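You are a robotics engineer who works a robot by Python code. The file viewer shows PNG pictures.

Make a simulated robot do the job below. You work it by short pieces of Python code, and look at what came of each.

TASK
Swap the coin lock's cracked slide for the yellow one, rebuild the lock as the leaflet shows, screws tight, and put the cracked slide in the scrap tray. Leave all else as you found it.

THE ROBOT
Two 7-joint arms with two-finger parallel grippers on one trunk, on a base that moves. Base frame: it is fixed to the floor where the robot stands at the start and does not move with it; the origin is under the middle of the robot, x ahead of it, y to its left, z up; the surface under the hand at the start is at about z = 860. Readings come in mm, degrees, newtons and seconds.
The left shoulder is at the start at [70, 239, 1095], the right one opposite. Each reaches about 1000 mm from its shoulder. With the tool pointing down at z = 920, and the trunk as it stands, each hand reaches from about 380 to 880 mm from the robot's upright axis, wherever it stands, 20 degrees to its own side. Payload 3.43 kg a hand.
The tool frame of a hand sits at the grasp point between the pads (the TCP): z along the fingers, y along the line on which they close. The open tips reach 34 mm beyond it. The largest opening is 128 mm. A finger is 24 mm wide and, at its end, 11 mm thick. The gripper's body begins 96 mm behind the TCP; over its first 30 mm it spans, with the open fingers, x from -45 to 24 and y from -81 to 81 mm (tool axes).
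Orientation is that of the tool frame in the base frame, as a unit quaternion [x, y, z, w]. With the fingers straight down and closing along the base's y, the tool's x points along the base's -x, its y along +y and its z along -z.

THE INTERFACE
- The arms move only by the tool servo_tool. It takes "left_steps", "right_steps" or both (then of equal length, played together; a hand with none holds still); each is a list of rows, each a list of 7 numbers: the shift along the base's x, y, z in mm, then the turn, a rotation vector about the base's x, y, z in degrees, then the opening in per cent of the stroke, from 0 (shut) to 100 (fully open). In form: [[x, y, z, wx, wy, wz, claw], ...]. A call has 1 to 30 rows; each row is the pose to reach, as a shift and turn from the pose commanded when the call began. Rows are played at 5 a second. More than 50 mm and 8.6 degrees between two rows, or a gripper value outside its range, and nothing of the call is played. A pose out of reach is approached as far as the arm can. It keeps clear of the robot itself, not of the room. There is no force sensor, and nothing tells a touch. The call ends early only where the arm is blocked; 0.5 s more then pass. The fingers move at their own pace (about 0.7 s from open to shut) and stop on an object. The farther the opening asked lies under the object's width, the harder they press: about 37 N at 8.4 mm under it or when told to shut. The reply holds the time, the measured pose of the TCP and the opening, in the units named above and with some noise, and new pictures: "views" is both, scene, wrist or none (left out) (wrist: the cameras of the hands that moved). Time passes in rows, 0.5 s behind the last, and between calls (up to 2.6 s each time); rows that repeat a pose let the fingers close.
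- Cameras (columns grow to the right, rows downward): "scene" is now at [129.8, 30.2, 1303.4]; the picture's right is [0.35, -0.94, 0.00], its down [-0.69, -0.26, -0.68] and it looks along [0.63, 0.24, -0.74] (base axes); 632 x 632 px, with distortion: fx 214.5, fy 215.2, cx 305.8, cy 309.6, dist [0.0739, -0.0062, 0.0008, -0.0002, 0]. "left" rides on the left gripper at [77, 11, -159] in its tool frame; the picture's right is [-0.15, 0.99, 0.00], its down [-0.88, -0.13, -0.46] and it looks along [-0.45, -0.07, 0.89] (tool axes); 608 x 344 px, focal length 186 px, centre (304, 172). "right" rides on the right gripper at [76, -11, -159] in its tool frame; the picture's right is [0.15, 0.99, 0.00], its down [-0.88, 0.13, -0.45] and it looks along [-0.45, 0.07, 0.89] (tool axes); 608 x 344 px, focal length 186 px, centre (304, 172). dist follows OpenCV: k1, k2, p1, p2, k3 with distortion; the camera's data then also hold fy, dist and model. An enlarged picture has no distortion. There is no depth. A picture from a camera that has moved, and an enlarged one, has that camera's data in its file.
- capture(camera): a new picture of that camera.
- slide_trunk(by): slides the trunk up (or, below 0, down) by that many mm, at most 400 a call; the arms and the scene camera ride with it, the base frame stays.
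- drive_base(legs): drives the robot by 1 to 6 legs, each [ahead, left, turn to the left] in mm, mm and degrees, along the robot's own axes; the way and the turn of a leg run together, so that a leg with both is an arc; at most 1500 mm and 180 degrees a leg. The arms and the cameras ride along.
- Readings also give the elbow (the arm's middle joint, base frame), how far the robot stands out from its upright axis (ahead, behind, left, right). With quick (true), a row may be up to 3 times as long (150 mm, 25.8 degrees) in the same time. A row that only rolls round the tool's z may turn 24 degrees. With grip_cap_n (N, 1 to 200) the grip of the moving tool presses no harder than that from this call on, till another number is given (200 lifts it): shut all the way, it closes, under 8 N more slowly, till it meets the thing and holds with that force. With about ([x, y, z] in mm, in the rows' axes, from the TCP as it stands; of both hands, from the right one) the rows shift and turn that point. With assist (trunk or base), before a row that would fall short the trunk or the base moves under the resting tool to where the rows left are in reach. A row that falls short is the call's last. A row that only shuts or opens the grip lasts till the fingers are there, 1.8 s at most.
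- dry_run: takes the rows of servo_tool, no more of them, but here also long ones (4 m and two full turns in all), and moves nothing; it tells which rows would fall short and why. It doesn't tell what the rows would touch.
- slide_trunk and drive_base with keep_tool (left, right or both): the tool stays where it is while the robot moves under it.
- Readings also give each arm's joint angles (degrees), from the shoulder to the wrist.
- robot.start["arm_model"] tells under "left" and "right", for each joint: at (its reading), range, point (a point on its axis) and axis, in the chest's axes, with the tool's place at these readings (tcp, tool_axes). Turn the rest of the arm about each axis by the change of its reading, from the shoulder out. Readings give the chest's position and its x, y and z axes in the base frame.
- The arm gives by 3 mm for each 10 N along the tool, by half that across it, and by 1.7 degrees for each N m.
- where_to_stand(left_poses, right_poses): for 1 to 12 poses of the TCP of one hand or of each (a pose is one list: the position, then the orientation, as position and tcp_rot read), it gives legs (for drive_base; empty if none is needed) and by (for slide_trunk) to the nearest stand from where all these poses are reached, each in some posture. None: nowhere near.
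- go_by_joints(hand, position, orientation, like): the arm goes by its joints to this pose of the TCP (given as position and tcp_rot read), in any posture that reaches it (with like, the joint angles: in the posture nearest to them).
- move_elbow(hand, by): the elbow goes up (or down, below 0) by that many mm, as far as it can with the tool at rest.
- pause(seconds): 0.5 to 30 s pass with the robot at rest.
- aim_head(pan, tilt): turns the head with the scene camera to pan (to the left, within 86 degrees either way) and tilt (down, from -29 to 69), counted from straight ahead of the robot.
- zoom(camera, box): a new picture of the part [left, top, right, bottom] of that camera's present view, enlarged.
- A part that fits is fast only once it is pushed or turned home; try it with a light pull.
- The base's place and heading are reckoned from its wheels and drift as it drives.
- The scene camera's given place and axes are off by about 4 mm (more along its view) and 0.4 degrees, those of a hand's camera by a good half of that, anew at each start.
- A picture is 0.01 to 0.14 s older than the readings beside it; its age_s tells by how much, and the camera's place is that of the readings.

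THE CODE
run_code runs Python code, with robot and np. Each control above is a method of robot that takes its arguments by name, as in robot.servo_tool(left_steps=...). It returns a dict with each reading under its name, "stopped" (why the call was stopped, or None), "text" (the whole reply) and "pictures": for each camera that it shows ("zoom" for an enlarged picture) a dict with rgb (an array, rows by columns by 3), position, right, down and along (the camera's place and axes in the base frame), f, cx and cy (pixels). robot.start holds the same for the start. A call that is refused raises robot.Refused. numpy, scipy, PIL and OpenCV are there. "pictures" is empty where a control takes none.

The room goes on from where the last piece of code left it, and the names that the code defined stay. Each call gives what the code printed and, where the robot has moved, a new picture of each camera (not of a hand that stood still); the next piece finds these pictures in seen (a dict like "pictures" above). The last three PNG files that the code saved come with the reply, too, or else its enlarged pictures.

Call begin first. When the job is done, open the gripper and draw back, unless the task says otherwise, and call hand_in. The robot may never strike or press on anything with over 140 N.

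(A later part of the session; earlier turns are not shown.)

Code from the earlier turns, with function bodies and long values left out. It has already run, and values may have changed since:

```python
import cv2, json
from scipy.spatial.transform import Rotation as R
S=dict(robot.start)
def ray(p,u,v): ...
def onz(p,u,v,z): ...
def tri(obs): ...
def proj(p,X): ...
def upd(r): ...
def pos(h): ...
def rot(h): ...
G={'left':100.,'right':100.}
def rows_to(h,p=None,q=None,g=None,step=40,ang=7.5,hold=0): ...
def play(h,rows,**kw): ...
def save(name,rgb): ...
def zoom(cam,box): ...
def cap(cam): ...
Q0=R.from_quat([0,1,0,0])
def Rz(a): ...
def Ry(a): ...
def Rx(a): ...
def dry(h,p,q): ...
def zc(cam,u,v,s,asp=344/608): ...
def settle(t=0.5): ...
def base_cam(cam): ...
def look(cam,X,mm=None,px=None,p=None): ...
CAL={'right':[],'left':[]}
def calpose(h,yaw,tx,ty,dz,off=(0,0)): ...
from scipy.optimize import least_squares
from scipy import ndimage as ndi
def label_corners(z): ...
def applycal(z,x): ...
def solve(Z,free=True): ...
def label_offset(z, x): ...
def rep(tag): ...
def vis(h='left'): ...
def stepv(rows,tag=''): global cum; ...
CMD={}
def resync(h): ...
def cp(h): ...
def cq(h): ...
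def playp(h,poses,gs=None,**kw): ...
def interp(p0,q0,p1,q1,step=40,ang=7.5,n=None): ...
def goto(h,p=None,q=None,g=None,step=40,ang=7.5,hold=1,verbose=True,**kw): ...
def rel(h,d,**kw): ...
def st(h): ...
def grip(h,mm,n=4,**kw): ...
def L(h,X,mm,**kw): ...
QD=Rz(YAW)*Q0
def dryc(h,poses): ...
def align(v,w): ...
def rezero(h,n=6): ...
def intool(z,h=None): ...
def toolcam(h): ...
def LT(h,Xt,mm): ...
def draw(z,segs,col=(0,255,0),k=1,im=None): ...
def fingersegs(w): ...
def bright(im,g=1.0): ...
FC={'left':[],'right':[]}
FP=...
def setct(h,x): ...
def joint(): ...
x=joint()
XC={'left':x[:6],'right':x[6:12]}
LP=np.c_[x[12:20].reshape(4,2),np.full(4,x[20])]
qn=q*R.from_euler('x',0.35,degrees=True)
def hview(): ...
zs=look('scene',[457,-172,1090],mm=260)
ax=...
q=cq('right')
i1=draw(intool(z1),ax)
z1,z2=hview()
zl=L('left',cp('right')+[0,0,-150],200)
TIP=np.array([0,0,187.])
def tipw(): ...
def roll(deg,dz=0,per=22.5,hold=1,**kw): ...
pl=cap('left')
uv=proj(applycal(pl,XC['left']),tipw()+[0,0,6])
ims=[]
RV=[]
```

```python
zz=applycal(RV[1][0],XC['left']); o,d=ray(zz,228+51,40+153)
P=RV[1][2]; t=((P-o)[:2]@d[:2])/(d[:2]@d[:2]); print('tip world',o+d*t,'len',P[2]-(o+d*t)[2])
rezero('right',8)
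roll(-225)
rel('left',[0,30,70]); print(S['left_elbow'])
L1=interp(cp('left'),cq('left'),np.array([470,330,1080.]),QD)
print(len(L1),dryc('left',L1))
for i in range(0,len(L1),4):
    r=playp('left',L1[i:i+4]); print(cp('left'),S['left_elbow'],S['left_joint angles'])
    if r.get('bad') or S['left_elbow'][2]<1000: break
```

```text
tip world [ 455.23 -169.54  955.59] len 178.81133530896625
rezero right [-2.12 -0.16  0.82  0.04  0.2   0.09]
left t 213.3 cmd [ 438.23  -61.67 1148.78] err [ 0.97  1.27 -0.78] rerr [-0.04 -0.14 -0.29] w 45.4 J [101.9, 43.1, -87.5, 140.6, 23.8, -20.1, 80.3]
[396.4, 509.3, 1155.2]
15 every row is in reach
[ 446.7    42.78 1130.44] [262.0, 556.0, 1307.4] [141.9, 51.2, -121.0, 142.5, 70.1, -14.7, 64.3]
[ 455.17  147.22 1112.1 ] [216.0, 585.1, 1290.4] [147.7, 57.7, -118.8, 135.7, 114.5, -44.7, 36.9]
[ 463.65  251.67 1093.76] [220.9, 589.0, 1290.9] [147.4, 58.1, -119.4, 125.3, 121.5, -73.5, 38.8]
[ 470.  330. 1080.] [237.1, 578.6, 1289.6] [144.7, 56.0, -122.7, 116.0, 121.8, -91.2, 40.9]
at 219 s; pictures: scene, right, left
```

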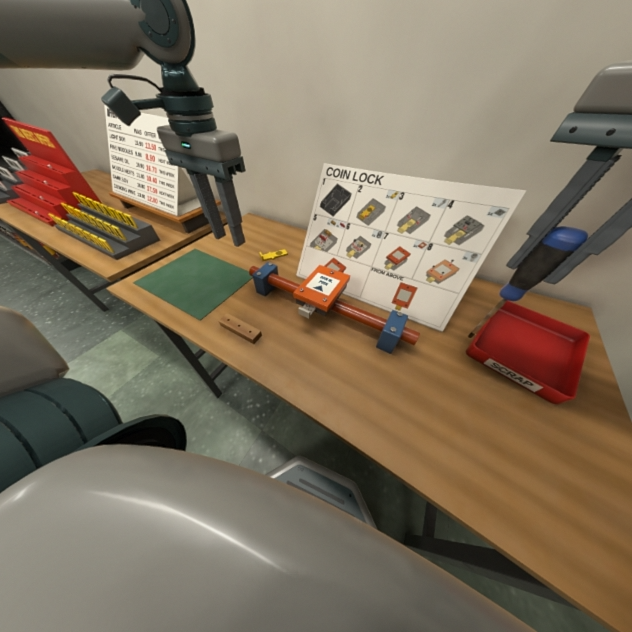

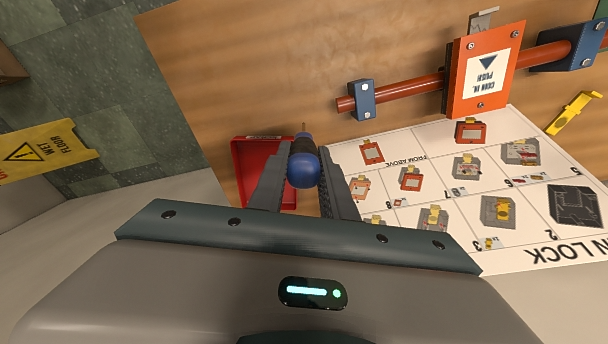

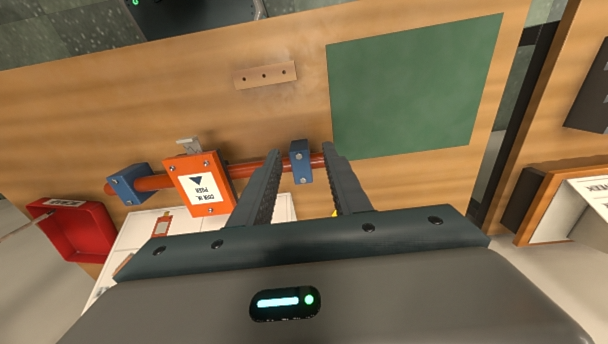

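```python
TIP=np.array([0.8,-0.7,179.])
goto('left',[470,500,960],QD)
ims=[]; FC['left']=[]
for w in (128,70,20):
    grip('left',w,n=5); row=[]
    for sg in (-1,1):
        z=LT('left',[0,sg*S['left_width']/2,25],90); FC['left'].append(z)
        zt=intool(z); zt['rgb']=bright(z['rgb'],0.7); row.append(zt['rgb'])
        print(proj(zt,[11.85,sg*(z['w']/2+0.95),33.58]))
    ims.append(np.hstack(row)); print(S['left_width'])
save('a.png',np.vstack(ims))
```

```text
left t 222.0 cmd [470. 500. 960.] err [-1.3  0.7  1.4] rerr [-0.58 -0.06 -0.34] w 45.4 J [135.8, 77.7, -124.6, 112.0, 102.4, -95.8, 21.0]
[289.34  74.46]
[295.58  74.48]
127.9
[290.17  78.78]
[297.04  74.76]
70.4
[289.46  77.48]
[299.98  76.67]
19.8
at 227 s; pictures: scene, left, a.png
```

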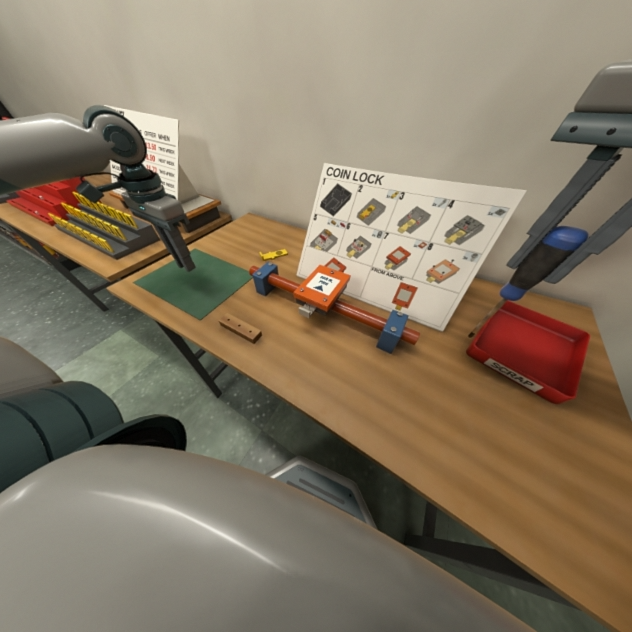

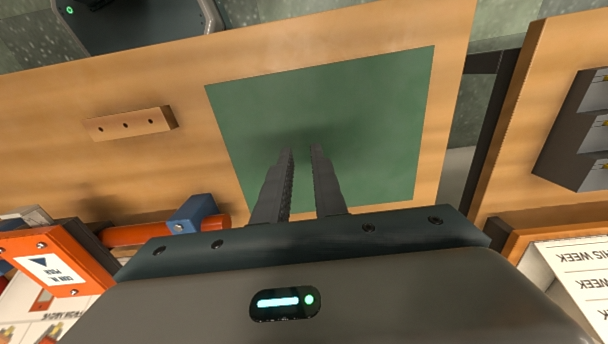

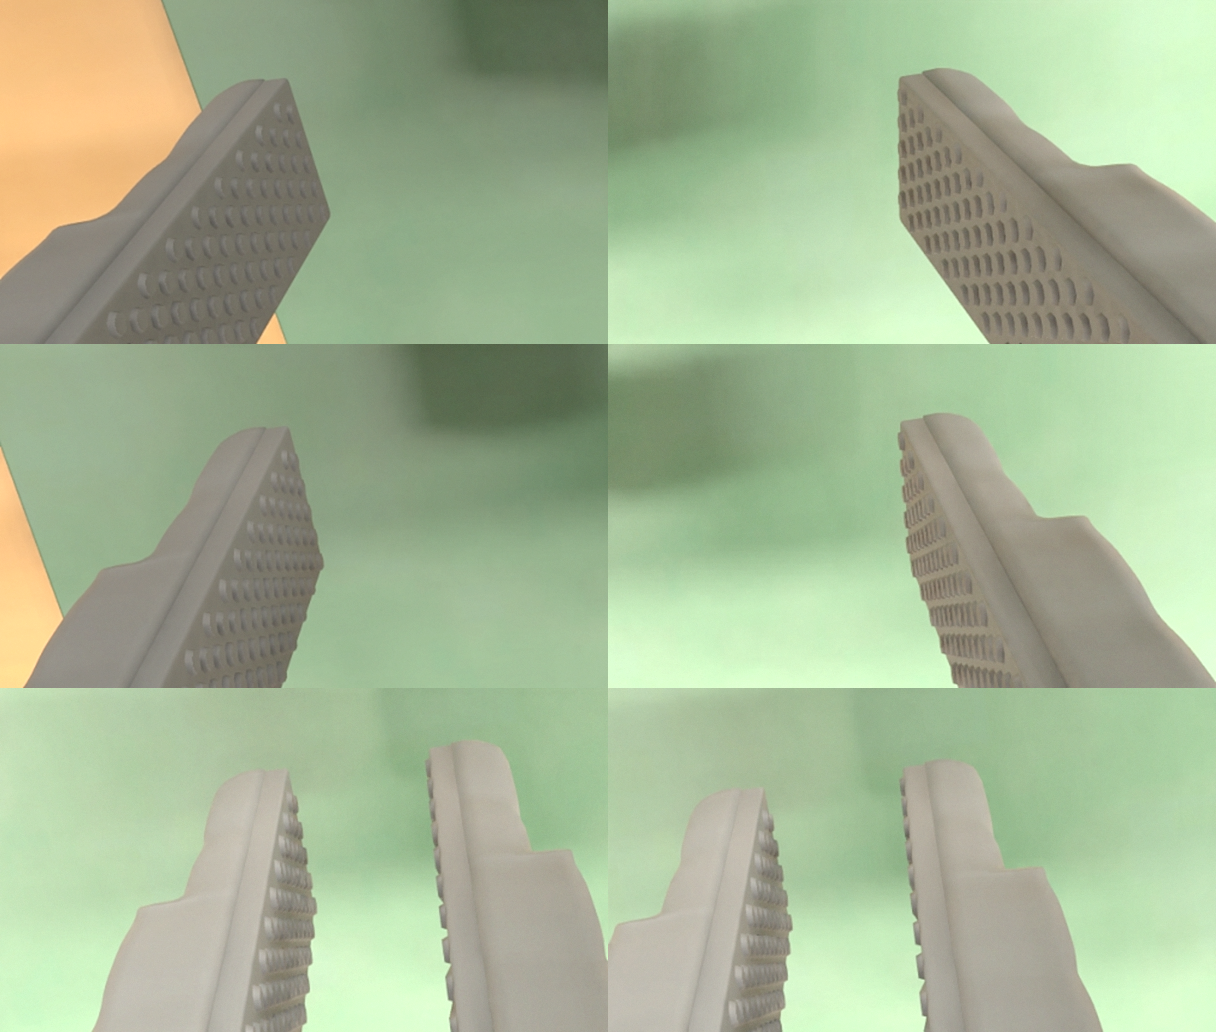

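```python
FP['left']=[(FC['left'][i],sg,uv) for i,(sg,uv) in enumerate([(-1,(288.5,79)),(1,(291.5,78)),(-1,(289.5,83.5)),(1,(294.5,77.5)),(-1,(289,82.5)),(1,(295.5,79.5))])]
x=joint()
XC={'left':x[:6],'right':x[6:12]}; CT={h:setct(h,XC[h]) for h in XC}; print(CT['left'][0],CT['right'][0])
LP=np.c_[x[12:20].reshape(4,2),np.full(4,x[20])]; LC=LP.mean(0)
rezero('left',5)
BV=[L('left',[373,290,872],170)]; MV=[L('left',[365,405,860],120)]
goto('left',[440,290,960],QD); BV.append(L('left',[373,290,872],170)); MV.append(L('left',[365,405,860],120))
goto('left',[400,250,960],Rx(20)*QD); BV.append(L('left',[373,290,872],170)); MV.append(L('left',[365,405,860],120))
save('a.png',np.vstack([np.hstack([b['rgb'],m['rgb']]) for b,m in zip(BV,MV)]))
```

```text
chi 0.827095207805846
[  1.4   -0.72   1.97   0.09   0.22  -0.09   1.     0.87   0.36  -0.18
  -0.12  -0.15 469.24 100.33 528.32  89.19 539.46 148.29 480.37 159.41
 957.9   11.7    0.77  33.46]
[0.27 0.4  0.54 0.07 0.07 0.04 0.32 0.43 0.55 0.08 0.08 0.04 0.27 0.18
 0.27 0.2  0.28 0.17 0.26 0.18 0.57 0.3  0.08 0.46]
[  76.04   12.54 -157.22] [  75.72  -10.07 -159.38]
rezero left [-1.08  0.74  1.36 -0.59 -0.15 -0.27]
left t 229.4 cmd [440. 290. 960.] err [-1.7  0.1 -2.4] rerr [0.12 0.1  0.36] w 19.8 J [130.0, 57.2, -119.2, 131.3, 109.0, -81.1, 56.6]
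left t 230.6 cmd [400. 250. 960.] err [-1.  -1.  -1.4] rerr [ 0.33 -0.46  0.22] w 19.8 J [131.3, 37.3, -120.3, 138.0, 109.5, -85.9, 77.3]
at 231 s; pictures: scene, left, a.png
```

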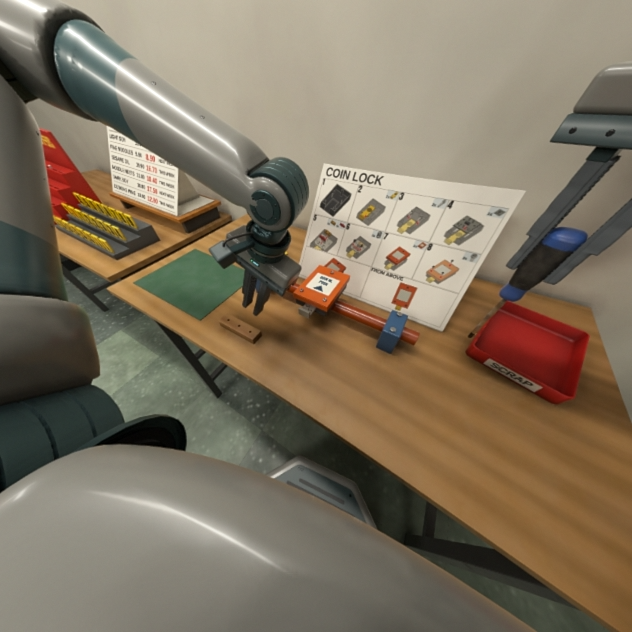

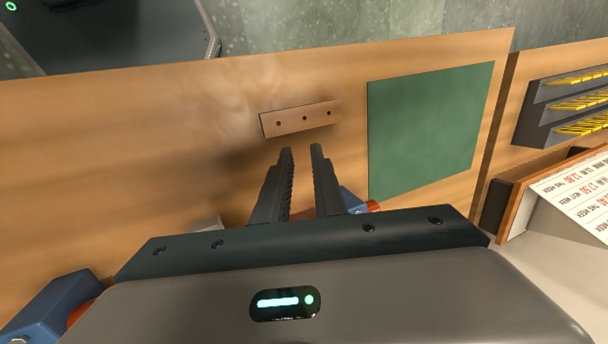

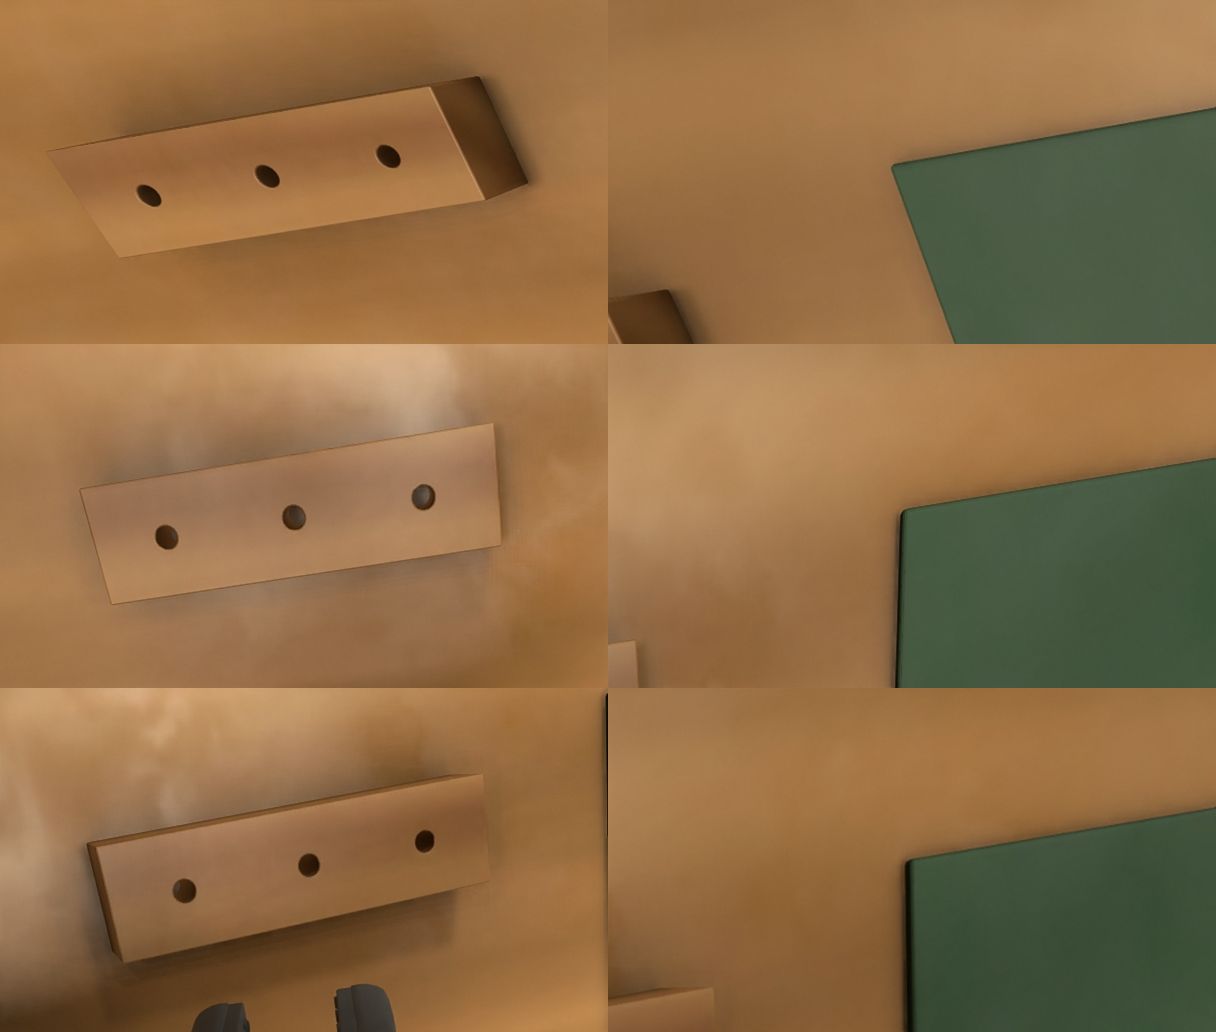

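```python
BH=[]
for n,a_,b_,c_ in [('h1',(148.5,195.5),(167,537),(184.5,890.5)),('h2',(267.5,176.5),(294,517.5),(309,865)),('h3',(388.5,156.5),(423.5,497),(424.5,841.5)),('c1',(47,151),(80,490),(96,847)),('c2',(430,87),(493,423),(482,774)),('c3',(485,199),(501,545),(489,880)),('c4',(120,257),(112,604),(123,962))]:
    X,e=tri([(BV[0],*a_),(BV[1],b_[0],b_[1]-344),(BV[2],c_[0],c_[1]-688)]); print(n,X,e); BH.append(X)
print('mat',tri([(MV[0],891-608,165),(MV[1],904-608,510-344),(MV[2],911-608,860-688)]))
for z in np.arange(854,862,2): print(z,onz(BV[0],479,76,z),onz(BV[0],528,182,z))
# screws from label-registered views
def reg(z,h):
    zz=applycal(z,XC[h]); C=z['C'] if 'C' in z else label_corners(z)
    def res(t):
        o=dict(zz); o['position']=zz['position']+t
        return np.concatenate([proj(o,P)-c for P,c in zip(LP,C)])
    t=least_squares(res,np.zeros(3)).x; zz['position']=zz['position']+t; zz['t']=t; return zz
RR=[reg(z,'right') for z in CAL['right']]
def cellxy(i,u,v): return (RR[i],u-608*(i%2),v-344*(i//2))
print('sL',tri([cellxy(0,419,38),cellxy(1,1029,37),cellxy(3,808,367),cellxy(5,1037,728),cellxy(6,399,1069),cellxy(7,1034,1069),cellxy(8,405,1417),cellxy(9,1069,1520)]))
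print('sR',tri([cellxy(2,146,440),cellxy(3,760,552),cellxy(4,144,773),cellxy(6,214,1039),cellxy(8,216,1384)]))
print('sB',tri([cellxy(0,273,309),cellxy(2,372,638),cellxy(3,1057,563),cellxy(4,376,950),cellxy(5,888,957),cellxy(8,267,1694)]))
```

```text
h1 [366.54 256.43 879.29] [0.3, 0.48, 0.49]
h2 [373.15 290.85 879.21] [0.28, 0.49, 0.49]
h3 [379.67 325.27 879.16] [0.28, 0.46, 0.56]
c1 [348.44 239.69 878.76] [0.5, 0.6, 0.58]
c2 [368.85 347.38 878.97] [0.27, 0.44, 0.5]
c3 [397.75 341.91 878.8 ] [0.37, 0.36, 0.48]
c4 [377.37 234.17 878.83] [0.4, 0.48, 0.51]
mat (array([364.38, 404.96, 861.65]), [0.26, 0.3, 0.48])
854 [367.92 343.75 854.  ] [397.54 338.22 854.  ]
856 [368.14 345.16 856.  ] [397.53 339.66 856.  ]
858 [368.36 346.56 858.  ] [397.53 341.11 858.  ]
860 [368.58 347.96 860.  ] [397.52 342.55 860.  ]
sL (array([463.57, 162.62, 959.67]), [0.08, 0.15, 0.05, 0.54, 0.4, 0.32, 0.02, 0.12])
sR (array([452.45, 103.8 , 959.53]), [0.31, 0.64, 0.7, 0.64, 0.45])
sB (array([550.66, 115.59, 960.4 ]), [0.36, 0.21, 0.16, 0.28, 0.23, 0.39])
at 231 s; pictures: none, as the robot has not moved
```

```python
e1=(LP[1]-LP[0]+LP[2]-LP[3]); e2=(LP[3]-LP[0]+LP[2]-LP[1])
YAW=(np.degrees(np.arctan2(e1[1],e1[0]))+np.degrees(np.arctan2(e2[1],e2[0]))-90)/2; print(YAW,LC)
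QD=Rz(YAW)*Q0; RL=Rz(YAW); O=np.array([LC[0],LC[1],0.])
def W(u,v,z): return O+RL.apply([u,v,z])
def UV(X): return RL.inv().apply(np.array(X,float)-O)
def projn(p,X):
    d=X-p['position']; z=d@p['along']
    return np.stack([p['cx']+p['f']*(d@p['right'])/z,p['cy']+p['f']*(d@p['down'])/z],-1)
def ortho(p,C,size,res=10,Rm=None,grid=0,sizev=None):
    """top view about world point C; picture up = +u, right = -v"""
    Rm=RL if Rm is None else Rm; n=int(size*res); m=int((sizev or size)*res)
    jj,ii=np.meshgrid(np.arange(m)+0.5,np.arange(n)+0.5)
    loc=np.stack([(n/2-ii)/res,(m/2-jj)/res,0*ii],-1); X=np.array(C)+loc@Rm.as_matrix().T
    uv=projn(p,X)-0.5
    im=cv2.remap(np.ascontiguousarray(p['rgb']),uv[...,0].astype(np.float32),uv[...,1].astype(np.float32),cv2.INTER_CUBIC)
    if grid:
        ov=im.copy()
        for k in range(-int(max(size,sizev or 0)/2/grid),int(max(size,sizev or 0)/2/grid)+1):
            c=(0,255,255) if k==0 else (0,255,0)
            cv2.line(ov,(int(m/2+k*grid*res),0),(int(m/2+k*grid*res),n),c,1); cv2.line(ov,(0,int(n/2+k*grid*res)),(m,int(n/2+k*grid*res)),c,1)
        im=cv2.addWeighted(im,0.7,ov,0.3,0)
    return im
SC={'L':W(-47.1,30,961.3),'R':W(-47.1,-30,961.3),'B':W(47.1,0,961.3)}
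rows=[]
for k,idx in (('L',[0,3,7,8]),('R',[2,6,8,3]),('B',[0,2,8,9])):
    rows.append(np.hstack([ortho(RR[i],SC[k],14,20,grid=5) for i in idx]))
save('a.png',np.vstack(rows))
```

```text
-10.67048289618797 [504.35 124.31 957.9 ]
at 231 s; pictures: a.png
```

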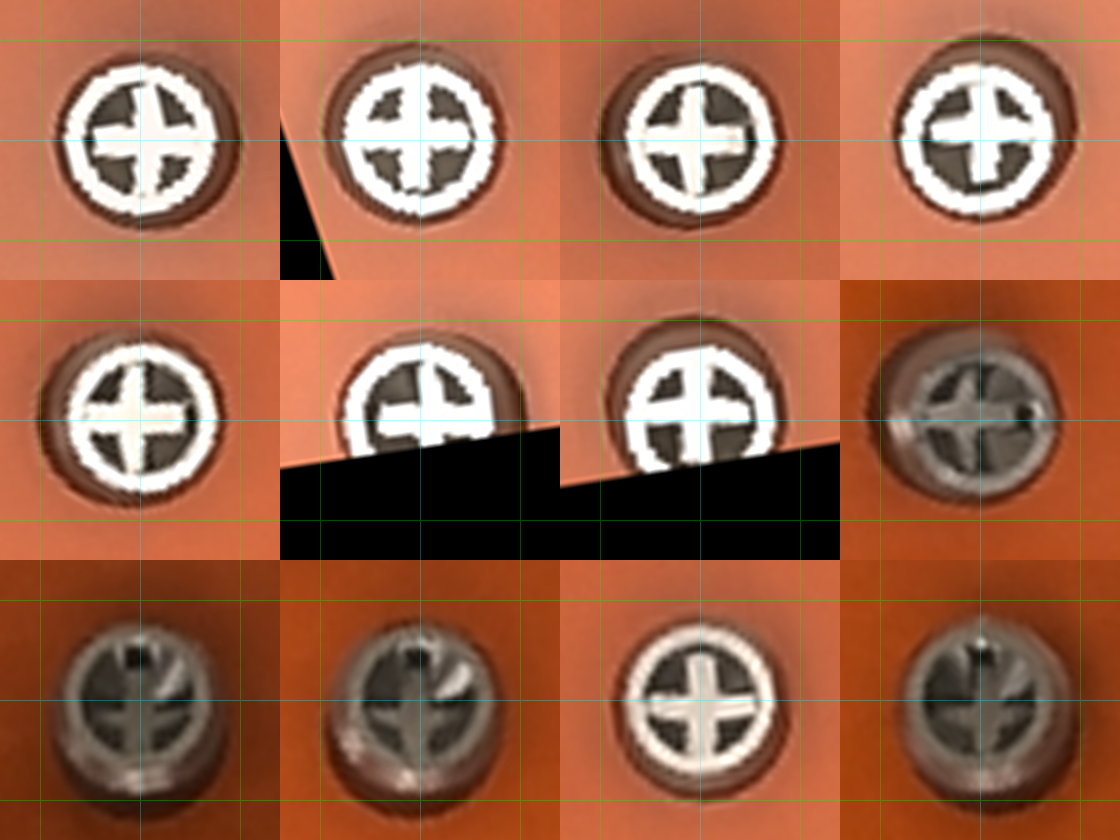

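```python
OBS=(W(30,200,990),RL*Rx(-22)*Q0)
goto('left',[430,320,1010],QD); goto('left',*OBS)
def qy(a): return Rz(YAW+a)*Q0
def tippose(X,a):
    q=qy(a); return np.array(X)-q.apply(TIP),q
p,q=tippose(SC['R']+[0,0,30],0)
goto('right',cp('right')+[0,0,35],qy(-30))
print(dryc('right',[(p,q)]))
goto('right',p,qy(-30)); 
roll(150)
goto('right',*tippose(SC['R']+[0,0,15],-180),step=8,hold=2)
def views(X,mm=50,name='a.png',lm=None):
    zr=LT('right',TIP,mm); zl=L('left',X,lm or mm); 
    return zr,zl
zr,zl=views(SC['R']+[0,0,5])
save('a.png',np.hstack([zr['rgb'],zl['rgb']]))
```

```text
left t 231.9 cmd [ 430.  320. 1010.] err [ 0.2 -0.3 -0.7] rerr [ 0.23 -0.02  0.12] w 19.8 J [135.6, 61.5, -116.8, 128.8, 114.6, -88.9, 51.4]
left t 233.5 cmd [570.86 315.29 990.  ] err [ 0.54 -1.99 -0.7 ] rerr [ 0.01 -0.03  0.28] w 19.8 J [120.7, 57.1, -114.6, 98.8, 125.7, -79.3, 25.7]
right t 235.3 cmd [ 456.78 -170.52 1169.81] err [-1.18  0.22  0.29] rerr [-0.32  0.12 -0.19] w 28.5 J [127.9, 38.0, -87.0, 109.0, -52.4, 104.0, -62.6]
every row is in reach
right t 237.6 cmd [ 453.42  104.09 1170.3 ] err [ 0.08 -0.39  0.6 ] rerr [-0.24  0.33 -0.29] w 28.5 J [128.7, 2.8, -87.8, 86.8, -51.5, 95.7, -52.3]
right t 240.7 cmd [ 451.59  103.01 1155.3 ] err [-0.89  0.89  0.3 ] rerr [ 0.22 -0.14 -0.11] w 28.5 J [151.2, -2.2, -119.3, 89.8, -24.8, 74.4, 75.4]
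at 241 s; pictures: scene, right, left, a.png
```

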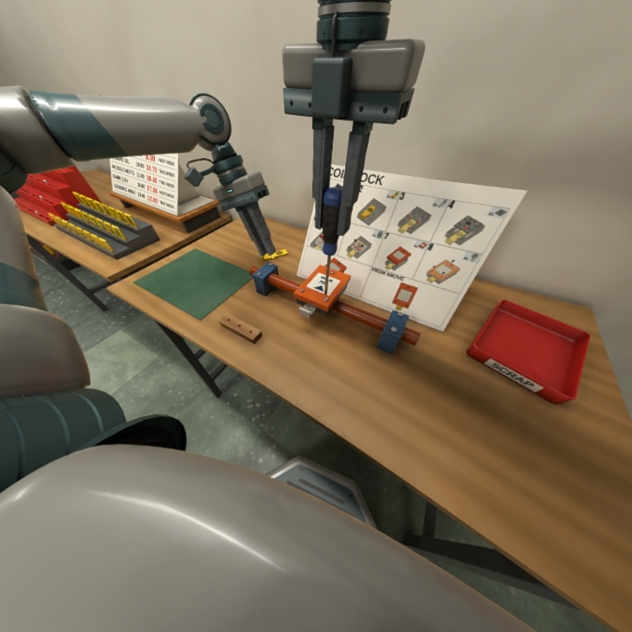

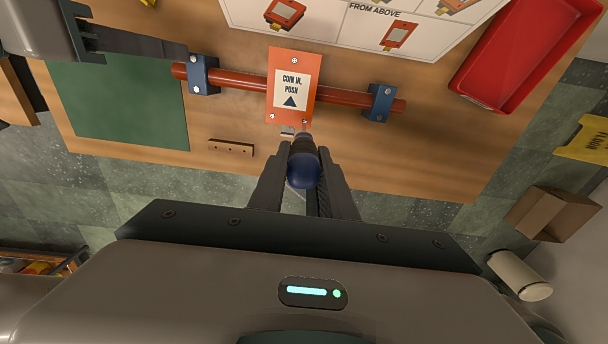

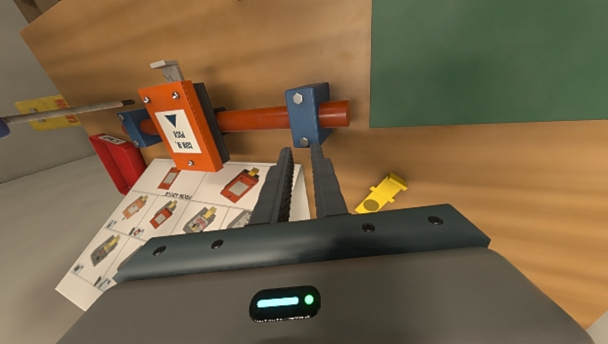

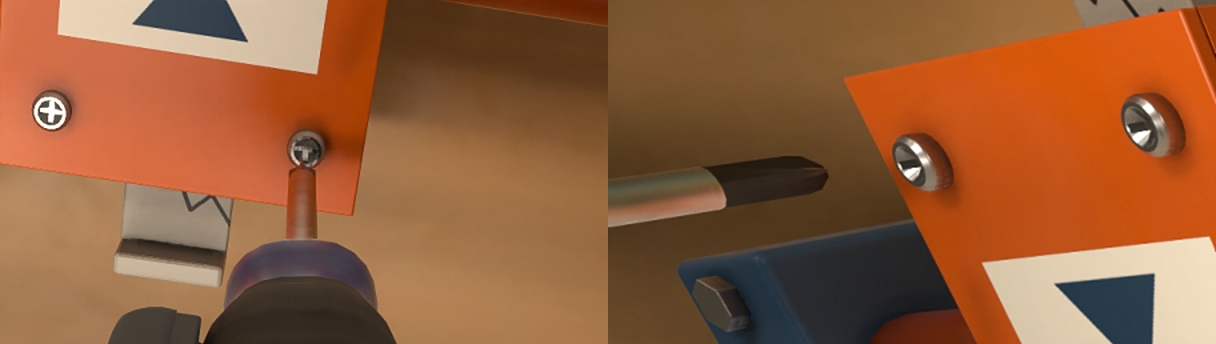

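```python
def edgepts(segs,dens=2.0):
    P=[];T=[];I=[]
    for k,s in enumerate(segs):
        A,B=np.array(s[0],float),np.array(s[1],float); n=max(1,int(np.linalg.norm(B-A)/dens))
        for f in (np.arange(n)+0.5)/n: P.append(A+(B-A)*f); T.append((B-A)/np.linalg.norm(B-A)); I.append(k)
    return np.array(P),np.array(T),np.array(I)
def search(z,P,T,rng,pol=None,img=None):
    uv=projn(z,P); t=projn(z,P+T*0.1)-uv; t/=np.linalg.norm(t,axis=1)[:,None]+1e-9; n=np.c_[-t[:,1],t[:,0]]
    ss=np.arange(-rng,rng+0.01,0.5); H,Wd=z['rgb'].shape[:2]
    xy=uv[:,None]+ss[None,:,None]*n[:,None]-0.5
    im=z['_f'] if img is None else img
    val=0
    for o in (-1.5,0,1.5):
        q=xy+o*t[:,None]
        val=val+np.stack([ndi.map_coordinates(im[...,c],[q[...,1],q[...,0]],order=1,mode='nearest') for c in range(im.shape[2])],-1)/3
    gr=np.gradient(val,axis=1)*2
    g=np.linalg.norm(gr,axis=-1) if pol is None else np.maximum(0,gr.mean(-1)*np.asarray(pol).reshape(-1,1))
    gw=g*np.exp(-0.5*(ss/(rng*0.9))**2)
    k=np.clip(gw.argmax(1),1,len(ss)-2); i=np.arange(len(P))
    a_,b_,c_=g[i,k-1],g[i,k],g[i,k+1]; d=np.clip((a_-c_)/(2*(a_-2*b_+c_)-1e-9),-1,1)
    s=ss[k]+0.5*d
    ok=(uv[:,0]>rng+2)&(uv[:,0]<Wd-rng-2)&(uv[:,1]>rng+2)&(uv[:,1]<H-rng-2)
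    return uv+s[:,None]*n,n,b_*ok
def prep(z,sig=0.8):
    z['_f']=np.log(cv2.GaussianBlur(z['rgb'].astype(np.float32),(0,0),sig)+12); return z
def moved(z,t,w=None,C=None):
    o=dict(z); o['position']=z['position']+t
    if w is not None:
        Rm=R.from_rotvec(w,degrees=True); o['position']=C+Rm.apply(z['position']-C)+t
        for k in ('right','down','along'): o[k]=Rm.apply(z[k])
    return o
def register(z,segs,rngs=(3.5,1.5,0.7,0.5),thr=0.03,pol=None,sig=(1.0,1.0,1.0),dens=1.5):
    prep(z); P,T,I=edgepts(segs,dens); t=np.zeros(3); C=P.mean(0); sc=z['f']/((C-z['position'])@z['along'])
    for rg in rngs:
        m,n,g=search(moved(z,t),P,T,max(2,rg*sc),None if pol is None else np.array(pol)[I]); ok=g>thr
        def res(t): return np.r_[((projn(moved(z,t),P[ok])-m[ok])*n[ok]).sum(1)/sc/0.15*np.sqrt(min(1,60/ok.sum())),t/np.array(sig)*0.5]
        s=least_squares(res,t,loss='cauchy',f_scale=max(1,rg)*0.7*np.sqrt(min(1,60/ok.sum()))); t=s.x
    r=np.abs(((projn(moved(z,t),P[ok])-m[ok])*n[ok]).sum(1)/sc)
    o=moved(z,t); o['t']=t; o['fit']=(int((r<0.2).sum()),len(P),round(float(np.median(r)),3)); return o
LSEG=[(LP[i],LP[(i+1)%4]) for i in range(4)]
def ctool(z):
    """tool pose from a (registered) hand picture"""
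    h=z['cam']; M=R.from_matrix(np.array([z['right'],z['down'],z['along']]).T); q=M*CT[h][1].inv()
    return z['position']-q.apply(CT[h][0]),q
zr=register(L('right',(LC+SC['R'])/2,170),LSEG); zl=register(L('left',LC,200),LSEG)
print(zr['t'],zr['fit'],zl['t'],zl['fit'])
zl2=moved(L('left',SC['R']+[0,0,5],50),zl['t']); zr2=moved(L('right',SC['R'],50),zr['t'])
o,d=ray(zl2,220.5,175.5)
o2,d1=ray(zr2,302.5,175); _,d2=ray(zr2,301.5,235); nn=np.cross(d1,d2)
p,q=ctool(zr); print(UV(p+q.apply(TIP))-UV(SC['R']))
save('a.png',np.vstack([np.hstack([draw(zr,LSEG),draw(zl,LSEG)]),np.hstack([draw(zr2,[(p+q.apply(TIP),p+q.apply(TIP-[0,0,100]))]),draw(zl2,[(p+q.apply(TIP),p+q.apply(TIP-[0,0,100]))])])]))
```

```text
[ 0.17  0.84 -1.28] (100, 160, 0.024) [ 0.47 -2.32 -1.62] (123, 160, 0.038)
[-1.35  1.01 13.95]
at 241 s; pictures: a.png
```

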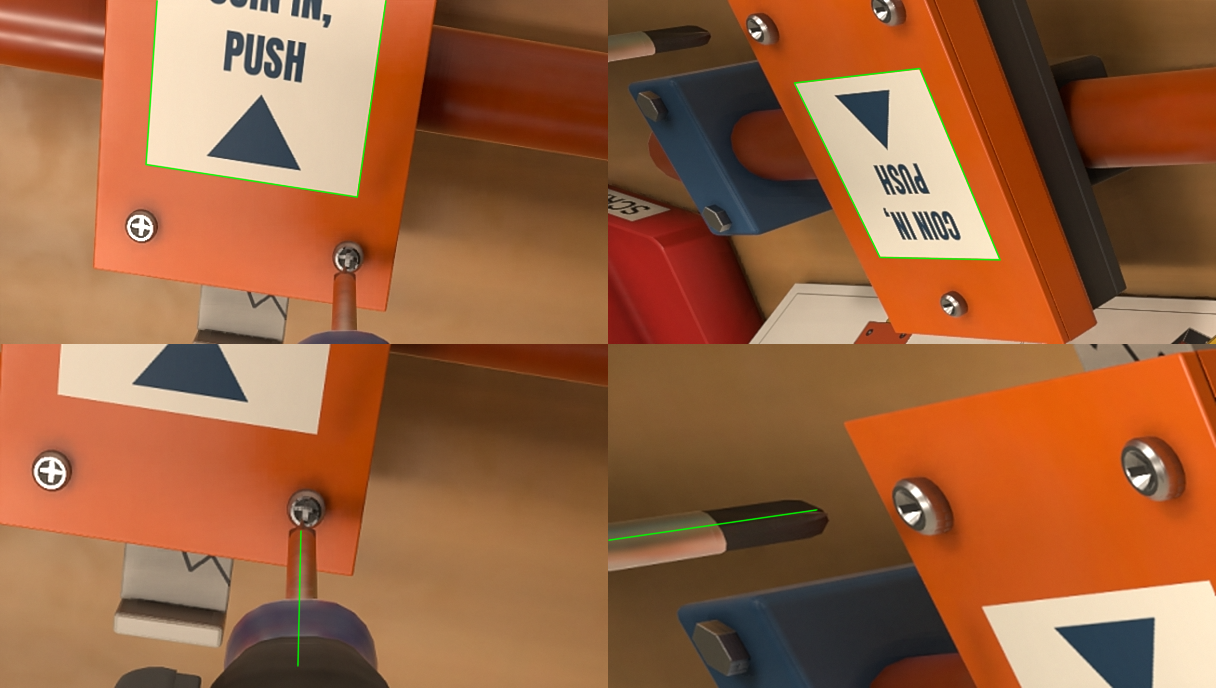

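```python
for uv in [(95,268),(386,310)]: print(UV(onz(zr,*uv,957.8)))
print([UV(onz(RR[3],u-608,v-344,957.8)) for u,v in [(1154,446),(1044,681),(711,575)]])
print([UV(onz(RR[4],u,v-688,957.8)) for u,v in [(84,748),(296,1010)]])
o,d=ray(zl2,221,175.5)
o2,d1=ray(zr2,302,535-344); _,d2=ray(zr2,301,595-344); nn=np.cross(d1,d2)
X=o+d*((o2-o)@nn)/(d@nn); print(UV(X)-UV(SC['R'])); print(q.inv().apply(X-p))
```

```text
[-60.99  42.88 957.8 ]
[-60.66 -43.25 957.8 ]
[array([ 60.74,  43.73, 957.8 ]), array([ 62.3 , -42.42, 957.8 ]), array([-60.99, -42.96, 957.8 ])]
[array([-62.54, -41.51, 957.8 ]), array([ 60.59, -42.56, 957.8 ])]
[ 0.24  1.   12.97]
[  2.39  -0.69 179.99]
at 241 s; pictures: none, as the robot has not moved
```

```python
TIPC=np.array([2.4,-0.7,180.0])
def rect(u0,u1,v0,v1,z):
    P=[W(u0,v0,z),W(u1,v0,z),W(u1,v1,z),W(u0,v1,z)]; return [(P[i],P[(i+1)%4]) for i in range(4)]
CSEG=LSEG+rect(-61,61,-43,43,957.8)
def tipnow(k,ret=False):
    z=register(L('right',LC*0.7+SC[k]*0.3,220),CSEG); p,q=ctool(z); X=p+q.apply(TIPC)
    return (X,z) if ret else X
def aim(k,h,tol=0.35,n=5,zt=0.7):
    for i in range(n):
        X,z=tipnow(k,True); e=SC[k]+[0,0,h]-X
        print('  aim',k,'err(uvz)',RL.inv().apply(-e),z['fit'],z['t'])
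        if z['fit'][0]<60: print('poor fit'); return None
        if np.linalg.norm(e[:2])<tol and abs(e[2])<zt: break
        if i<n-1: rel('right',e*(1 if np.linalg.norm(e)>1.5 else 0.8),step=5,verbose=False)
    return X
X=aim('R',3)
ims=[L('left',SC['R'],50)['rgb']]
for dz in (-3,-2,-2,-2,-2):
    rel('right',[0,0,dz],step=1.5,verbose=False); X,z=tipnow('R'  ,True); print(dz,UV(X)-UV(SC['R']),pos('right')-cp('right'))
    ims.append(L('left',SC['R'],50)['rgb'])
save('a.png',np.vstack([np.hstack([i[60:284,100:500] for i in ims[j:j+3]]) for j in (0,3)]))
```

```text
aim R err(uvz) [0.33 1.14 8.89] (258, 436, 0.111) [ 0.28  0.96 -2.34]
  aim R err(uvz) [0.32 0.38 0.29] (240, 436, 0.117) [-0.25  0.57 -0.69]
  aim R err(uvz) [ 0.16 -0.32  0.06] (232, 436, 0.135) [-0.18 -0.84 -1.75]
  aim R err(uvz) [ 0.16 -0.28  0.1 ] (228, 436, 0.123) [-0.11 -0.82 -1.81]
-3 [ 0.25 -0.81  0.48] [ 0.23 -0.47  0.58]
-2 [ 0.39 -0.23 -1.64] [-0.07 -0.07  0.28]
-2 [ 1.22  0.42 -3.09] [-0.17  1.63  1.58]
-2 [ 1.22  0.4  -2.96] [-0.47  1.33  3.58]
-2 [ 1.22  0.52 -3.81] [-0.67  0.63  4.48]
at 246 s; pictures: scene, right, a.png
```

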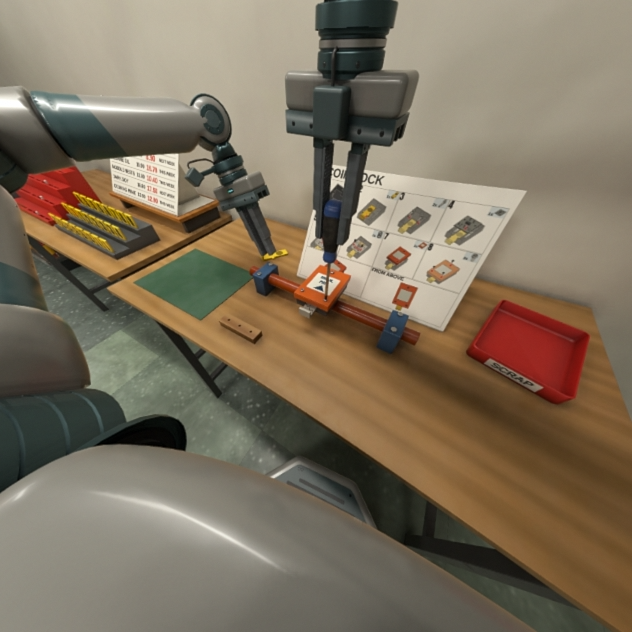

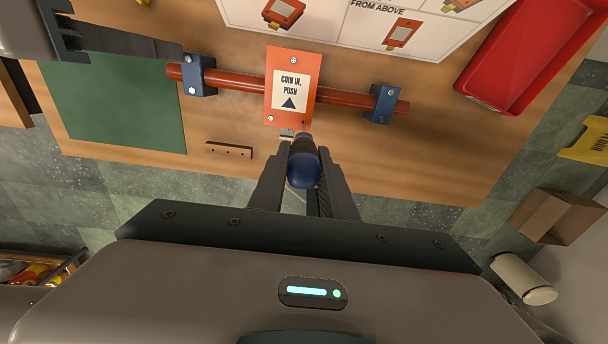

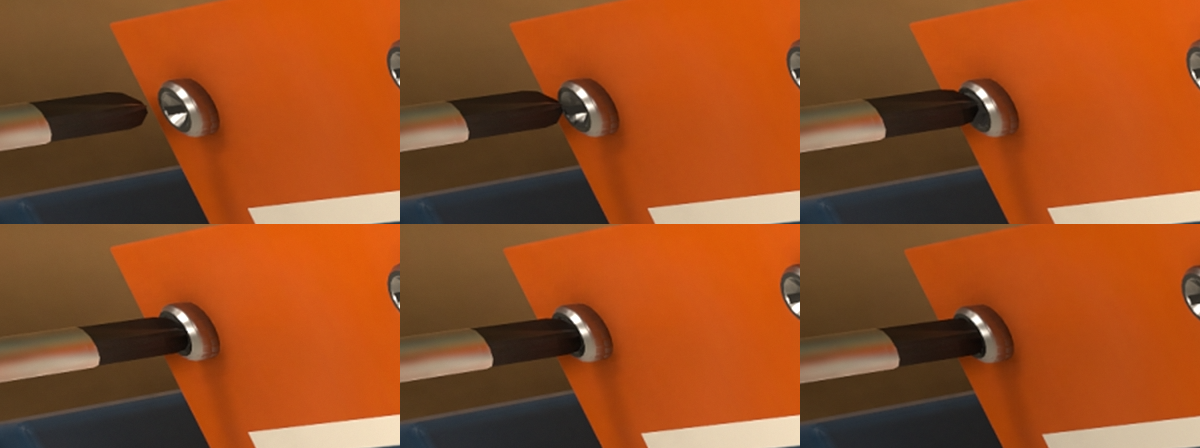

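```python
def crop(z): return z['rgb'][60:284,100:500]
ims=[]
for d in (-30,-30,-30):
    roll(d,per=10); st('right'); ims.append(crop(L('left',SC['R'],50)))
save('a.png',np.hstack(ims))
```

```text
right t 247.2 cmd [ 450.67  101.97 1135.12] err [-0.37  1.03  4.58] rerr [ 0.06 -0.34 -0.22] w 28.5 J [145.0, 0.4, -112.1, 91.8, -33.8, 76.0, 53.4]
right t 248.2 cmd [ 450.67  101.97 1135.12] err [0.83 0.23 3.38] rerr [ 0.19 -0.42 -0.56] w 28.5 J [139.8, 2.2, -105.4, 91.9, -40.3, 80.0, 29.2]
right t 249.4 cmd [ 450.67  101.97 1135.12] err [ 0.83 -0.17  3.48] rerr [ 0.19 -0.59 -0.2 ] w 28.5 J [134.8, 3.4, -98.9, 92.1, -46.0, 84.2, 3.9]
at 249 s; pictures: scene, right, a.png
```

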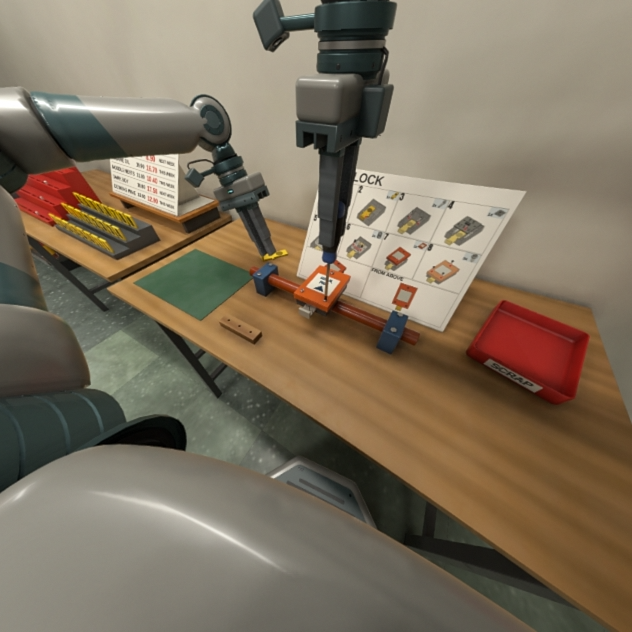

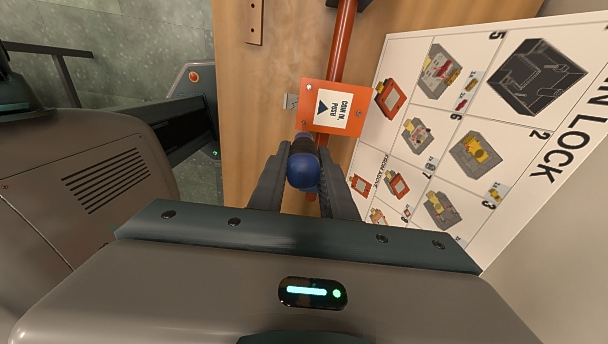

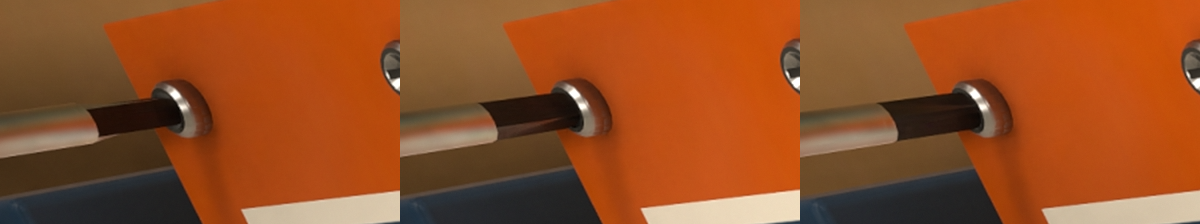

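```python
ims=[]
roll(-150,per=15); st('right'); ims.append(crop(L('left',SC['R'],50)))
rel('right',[0,0,10],step=3); ims.append(crop(L('left',SC['R'],50)))
rel('right',[0,0,12],step=4); ims.append(crop(L('left',SC['R'],50)))
roll(270); st('right')
X,z=tipnow('R',True); print(UV(X)-UV(SC['R']),z['fit'])
z2=moved(L('right',SC['R'],50),z['t'])
save('a.png',np.hstack(ims)); save('b.png',np.hstack([ortho(z2,SC['R'],16,20,grid=5),ortho(z2,SC['L'],16,20,grid=5)]))
```

```text
right t 252.0 cmd [ 450.67  101.97 1135.12] err [-0.17  3.33  4.88] rerr [ 0.08 -0.72 -0.3 ] w 28.5 J [119.1, 2.8, -78.6, 91.9, -61.0, 100.2, -134.4]
right t 253.2 cmd [ 450.67  101.97 1145.12] err [-0.87  0.03 -0.12] rerr [-0.46 -0.09 -0.04] w 28.5 J [119.4, 2.6, -78.3, 91.0, -60.1, 101.3, -134.8]
right t 254.2 cmd [ 450.67  101.97 1157.12] err [-1.17  1.53 -0.72] rerr [-0.36 -0.04 -0.3 ] w 28.5 J [120.2, 2.3, -77.6, 89.4, -59.5, 102.4, -135.4]
right t 257.3 cmd [ 450.67  101.97 1157.12] err [-0.97 -0.27  0.68] rerr [-0.23 -0.28 -0.19] w 28.5 J [158.3, -6.9, -129.4, 89.6, -13.3, 71.4, 94.8]
[ 0.92 -2.84 15.25] (286, 436, 0.047)
at 257 s; pictures: scene, right, a.png, b.png
```

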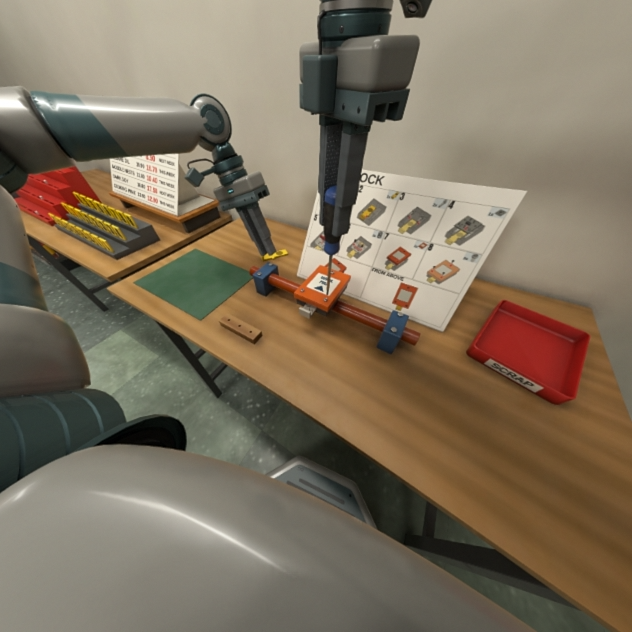

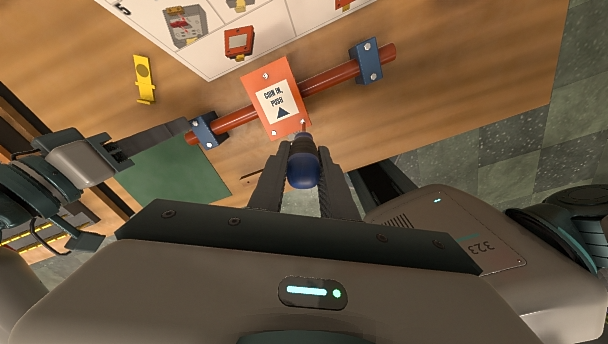

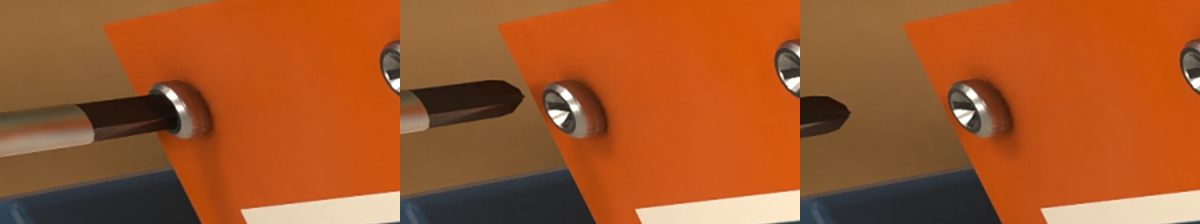

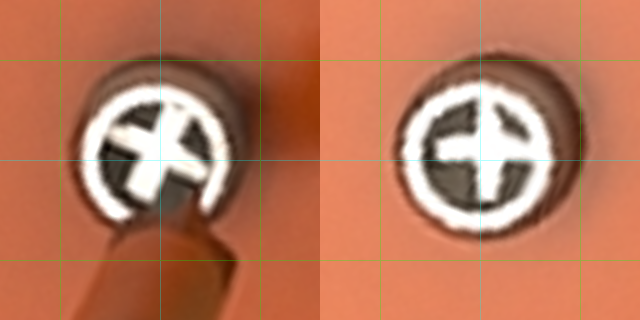

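```python
RISE={'R':0.6,'L':0.,'B':0.}; TURN={'R':240,'L':0,'B':0}
def yawnow(): 
    v=RL.inv().apply(cq('right').apply([-1,0,0])); return np.degrees(np.arctan2(v[1],v[0]))
def side(k,h=3,mm=50):
    z=register(L('left',LC,200),LSEG); return moved(L('left',SC[k]+[0,0,h],mm),z['t'])
def sideview(z,C,size=26,res=12,wid=20):
    """vertical plane through C, facing the camera; up = z"""
    d=np.array(C)-z['position']; d[2]=0; d/=np.linalg.norm(d); up=np.array([0,0,1.]); lf=np.cross(up,d)
    return ortho(z,C,size,res,R.from_matrix(np.c_[up,lf,np.cross(up,lf)]),grid=5,sizev=wid)
def unstroke(k,deg=270,pitch=0.9,back=270):
    X=aim(k,RISE[k]+3,n=4)
    if X is None: return None
    rel('right',[0,0,SC[k][2]+RISE[k]-3-4.5-X[2]],step=2.5,verbose=False)
    X=tipnow(k); print('seated',UV(X)-UV(SC[k]),'err',pos('right')-cp('right'))
    a0=sideview(side(k),SC[k]+[0,0,5])
    if X[2]-SC[k][2]-RISE[k]>-1.5: print('not seated?'); return [a0]
    r=roll(-deg,dz=pitch*deg/360,per=15); RISE[k]+=pitch*deg/360; TURN[k]+=deg
    print('turned',TURN[k],'err',pos('right')-cp('right'),S['right_joint angles'])
    a1=sideview(side(k),SC[k]+[0,0,5])
    rel('right',[0,0,13],step=3,verbose=False)
    a2=sideview(side(k),SC[k]+[0,0,5])
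    if back: roll(back)
    return [a0,a1,a2]
ims=[]
for i in range(2):
    o=unstroke('R'); ims+=o
    if len(o)<3: break
save('a.png',np.hstack(ims))
```

```text
aim R err(uvz) [ 0.92 -2.84 11.65] (287, 436, 0.047) [ 0.77 -0.27 -0.89]
  aim R err(uvz) [-0.45  0.03 -0.37] (262, 436, 0.064) [0.18 1.   0.  ]
  aim R err(uvz) [ 0.35  0.35 -0.02] (268, 436, 0.059) [ 0.6   1.33 -0.51]
  aim R err(uvz) [0.62 0.47 0.44] (269, 436, 0.054) [ 0.73  1.42 -0.43]
seated [ 1.29 -0.05 -2.43] err [-0.51  1.39  6.15]
turned 510 err [0.19 0.29 5.97] [117.7, 2.1, -76.7, 91.4, -62.2, 102.3, -133.3]
  aim R err(uvz) [0.02 0.56 2.21] (274, 436, 0.063) [ 0.13  0.35 -1.31]
  aim R err(uvz) [ 0.1  -0.41 -0.46] (275, 436, 0.064) [-0.1   0.36 -0.55]
  aim R err(uvz) [ 0.52 -0.51 -0.09] (270, 436, 0.052) [-0.11  0.35 -0.53]
  aim R err(uvz) [-0.05 -0.08  0.31] (268, 436, 0.065) [-0.17  0.03 -1.35]
seated [-0.55  0.35  1.11] err [0.17 0.22 6.96]
not seated?
at 273 s; pictures: scene, right, a.png
```

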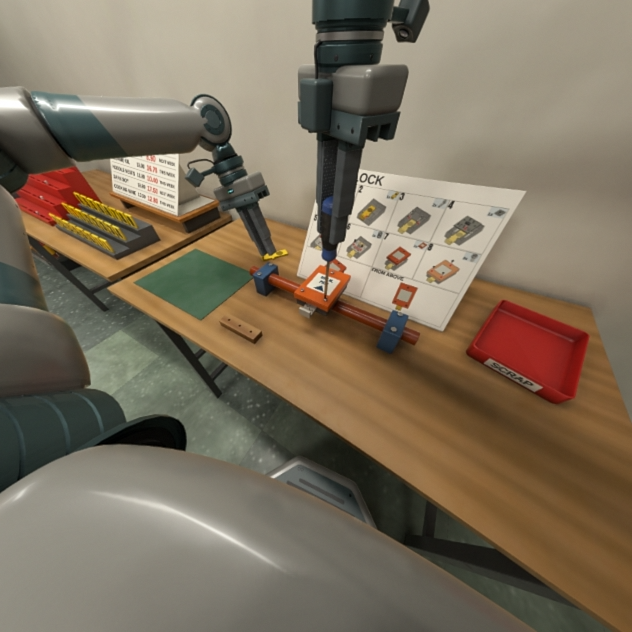

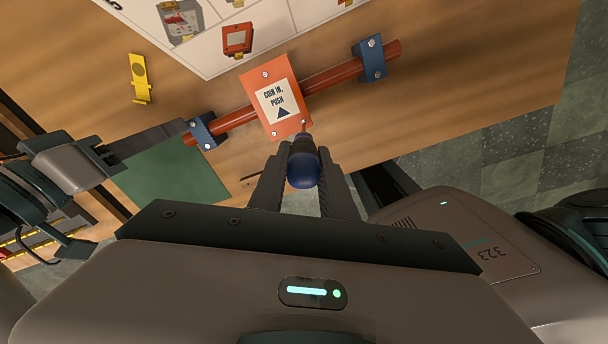

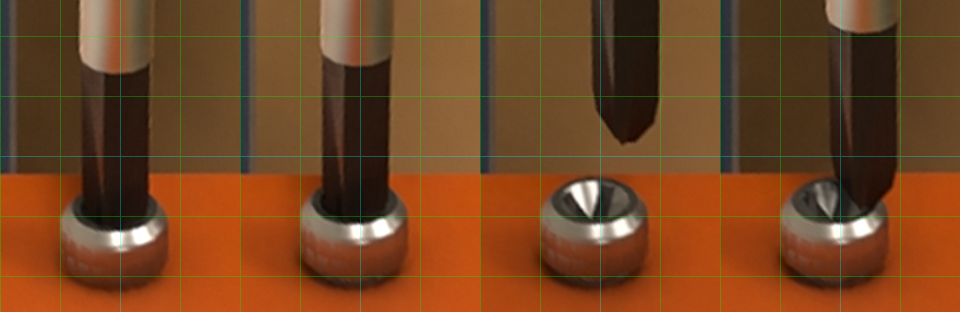

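```python
rel('right',[0,0,14],step=4)
zt=LT('right',TIPC,50)
X,z=tipnow('R',True); zl=side('R',8)
print(UV(X)-UV(SC['R']))
save('a.png',np.hstack([draw(intool(zt),[(TIPC,TIPC-[0,0,100]),(TIPC-[0,4,0],TIPC+[0,4,0])]),draw(zl,[(X,X+[0,0,30])])]))
zh=LT('right',[0,0,-16],90); zh['rgb']=bright(zh['rgb'],0.7); save('b.png',draw(intool(zh),ax))
```

```text
right t 274.0 cmd [ 449.83  104.88 1149.94] err [-1.03  0.42  0.36] rerr [-0.04 -0.11 -0.19] w 28.5 J [152.8, -3.6, -121.8, 90.1, -22.3, 73.0, 103.5]
[-1.    0.31  7.87]
at 274 s; pictures: scene, right, a.png, b.png
```

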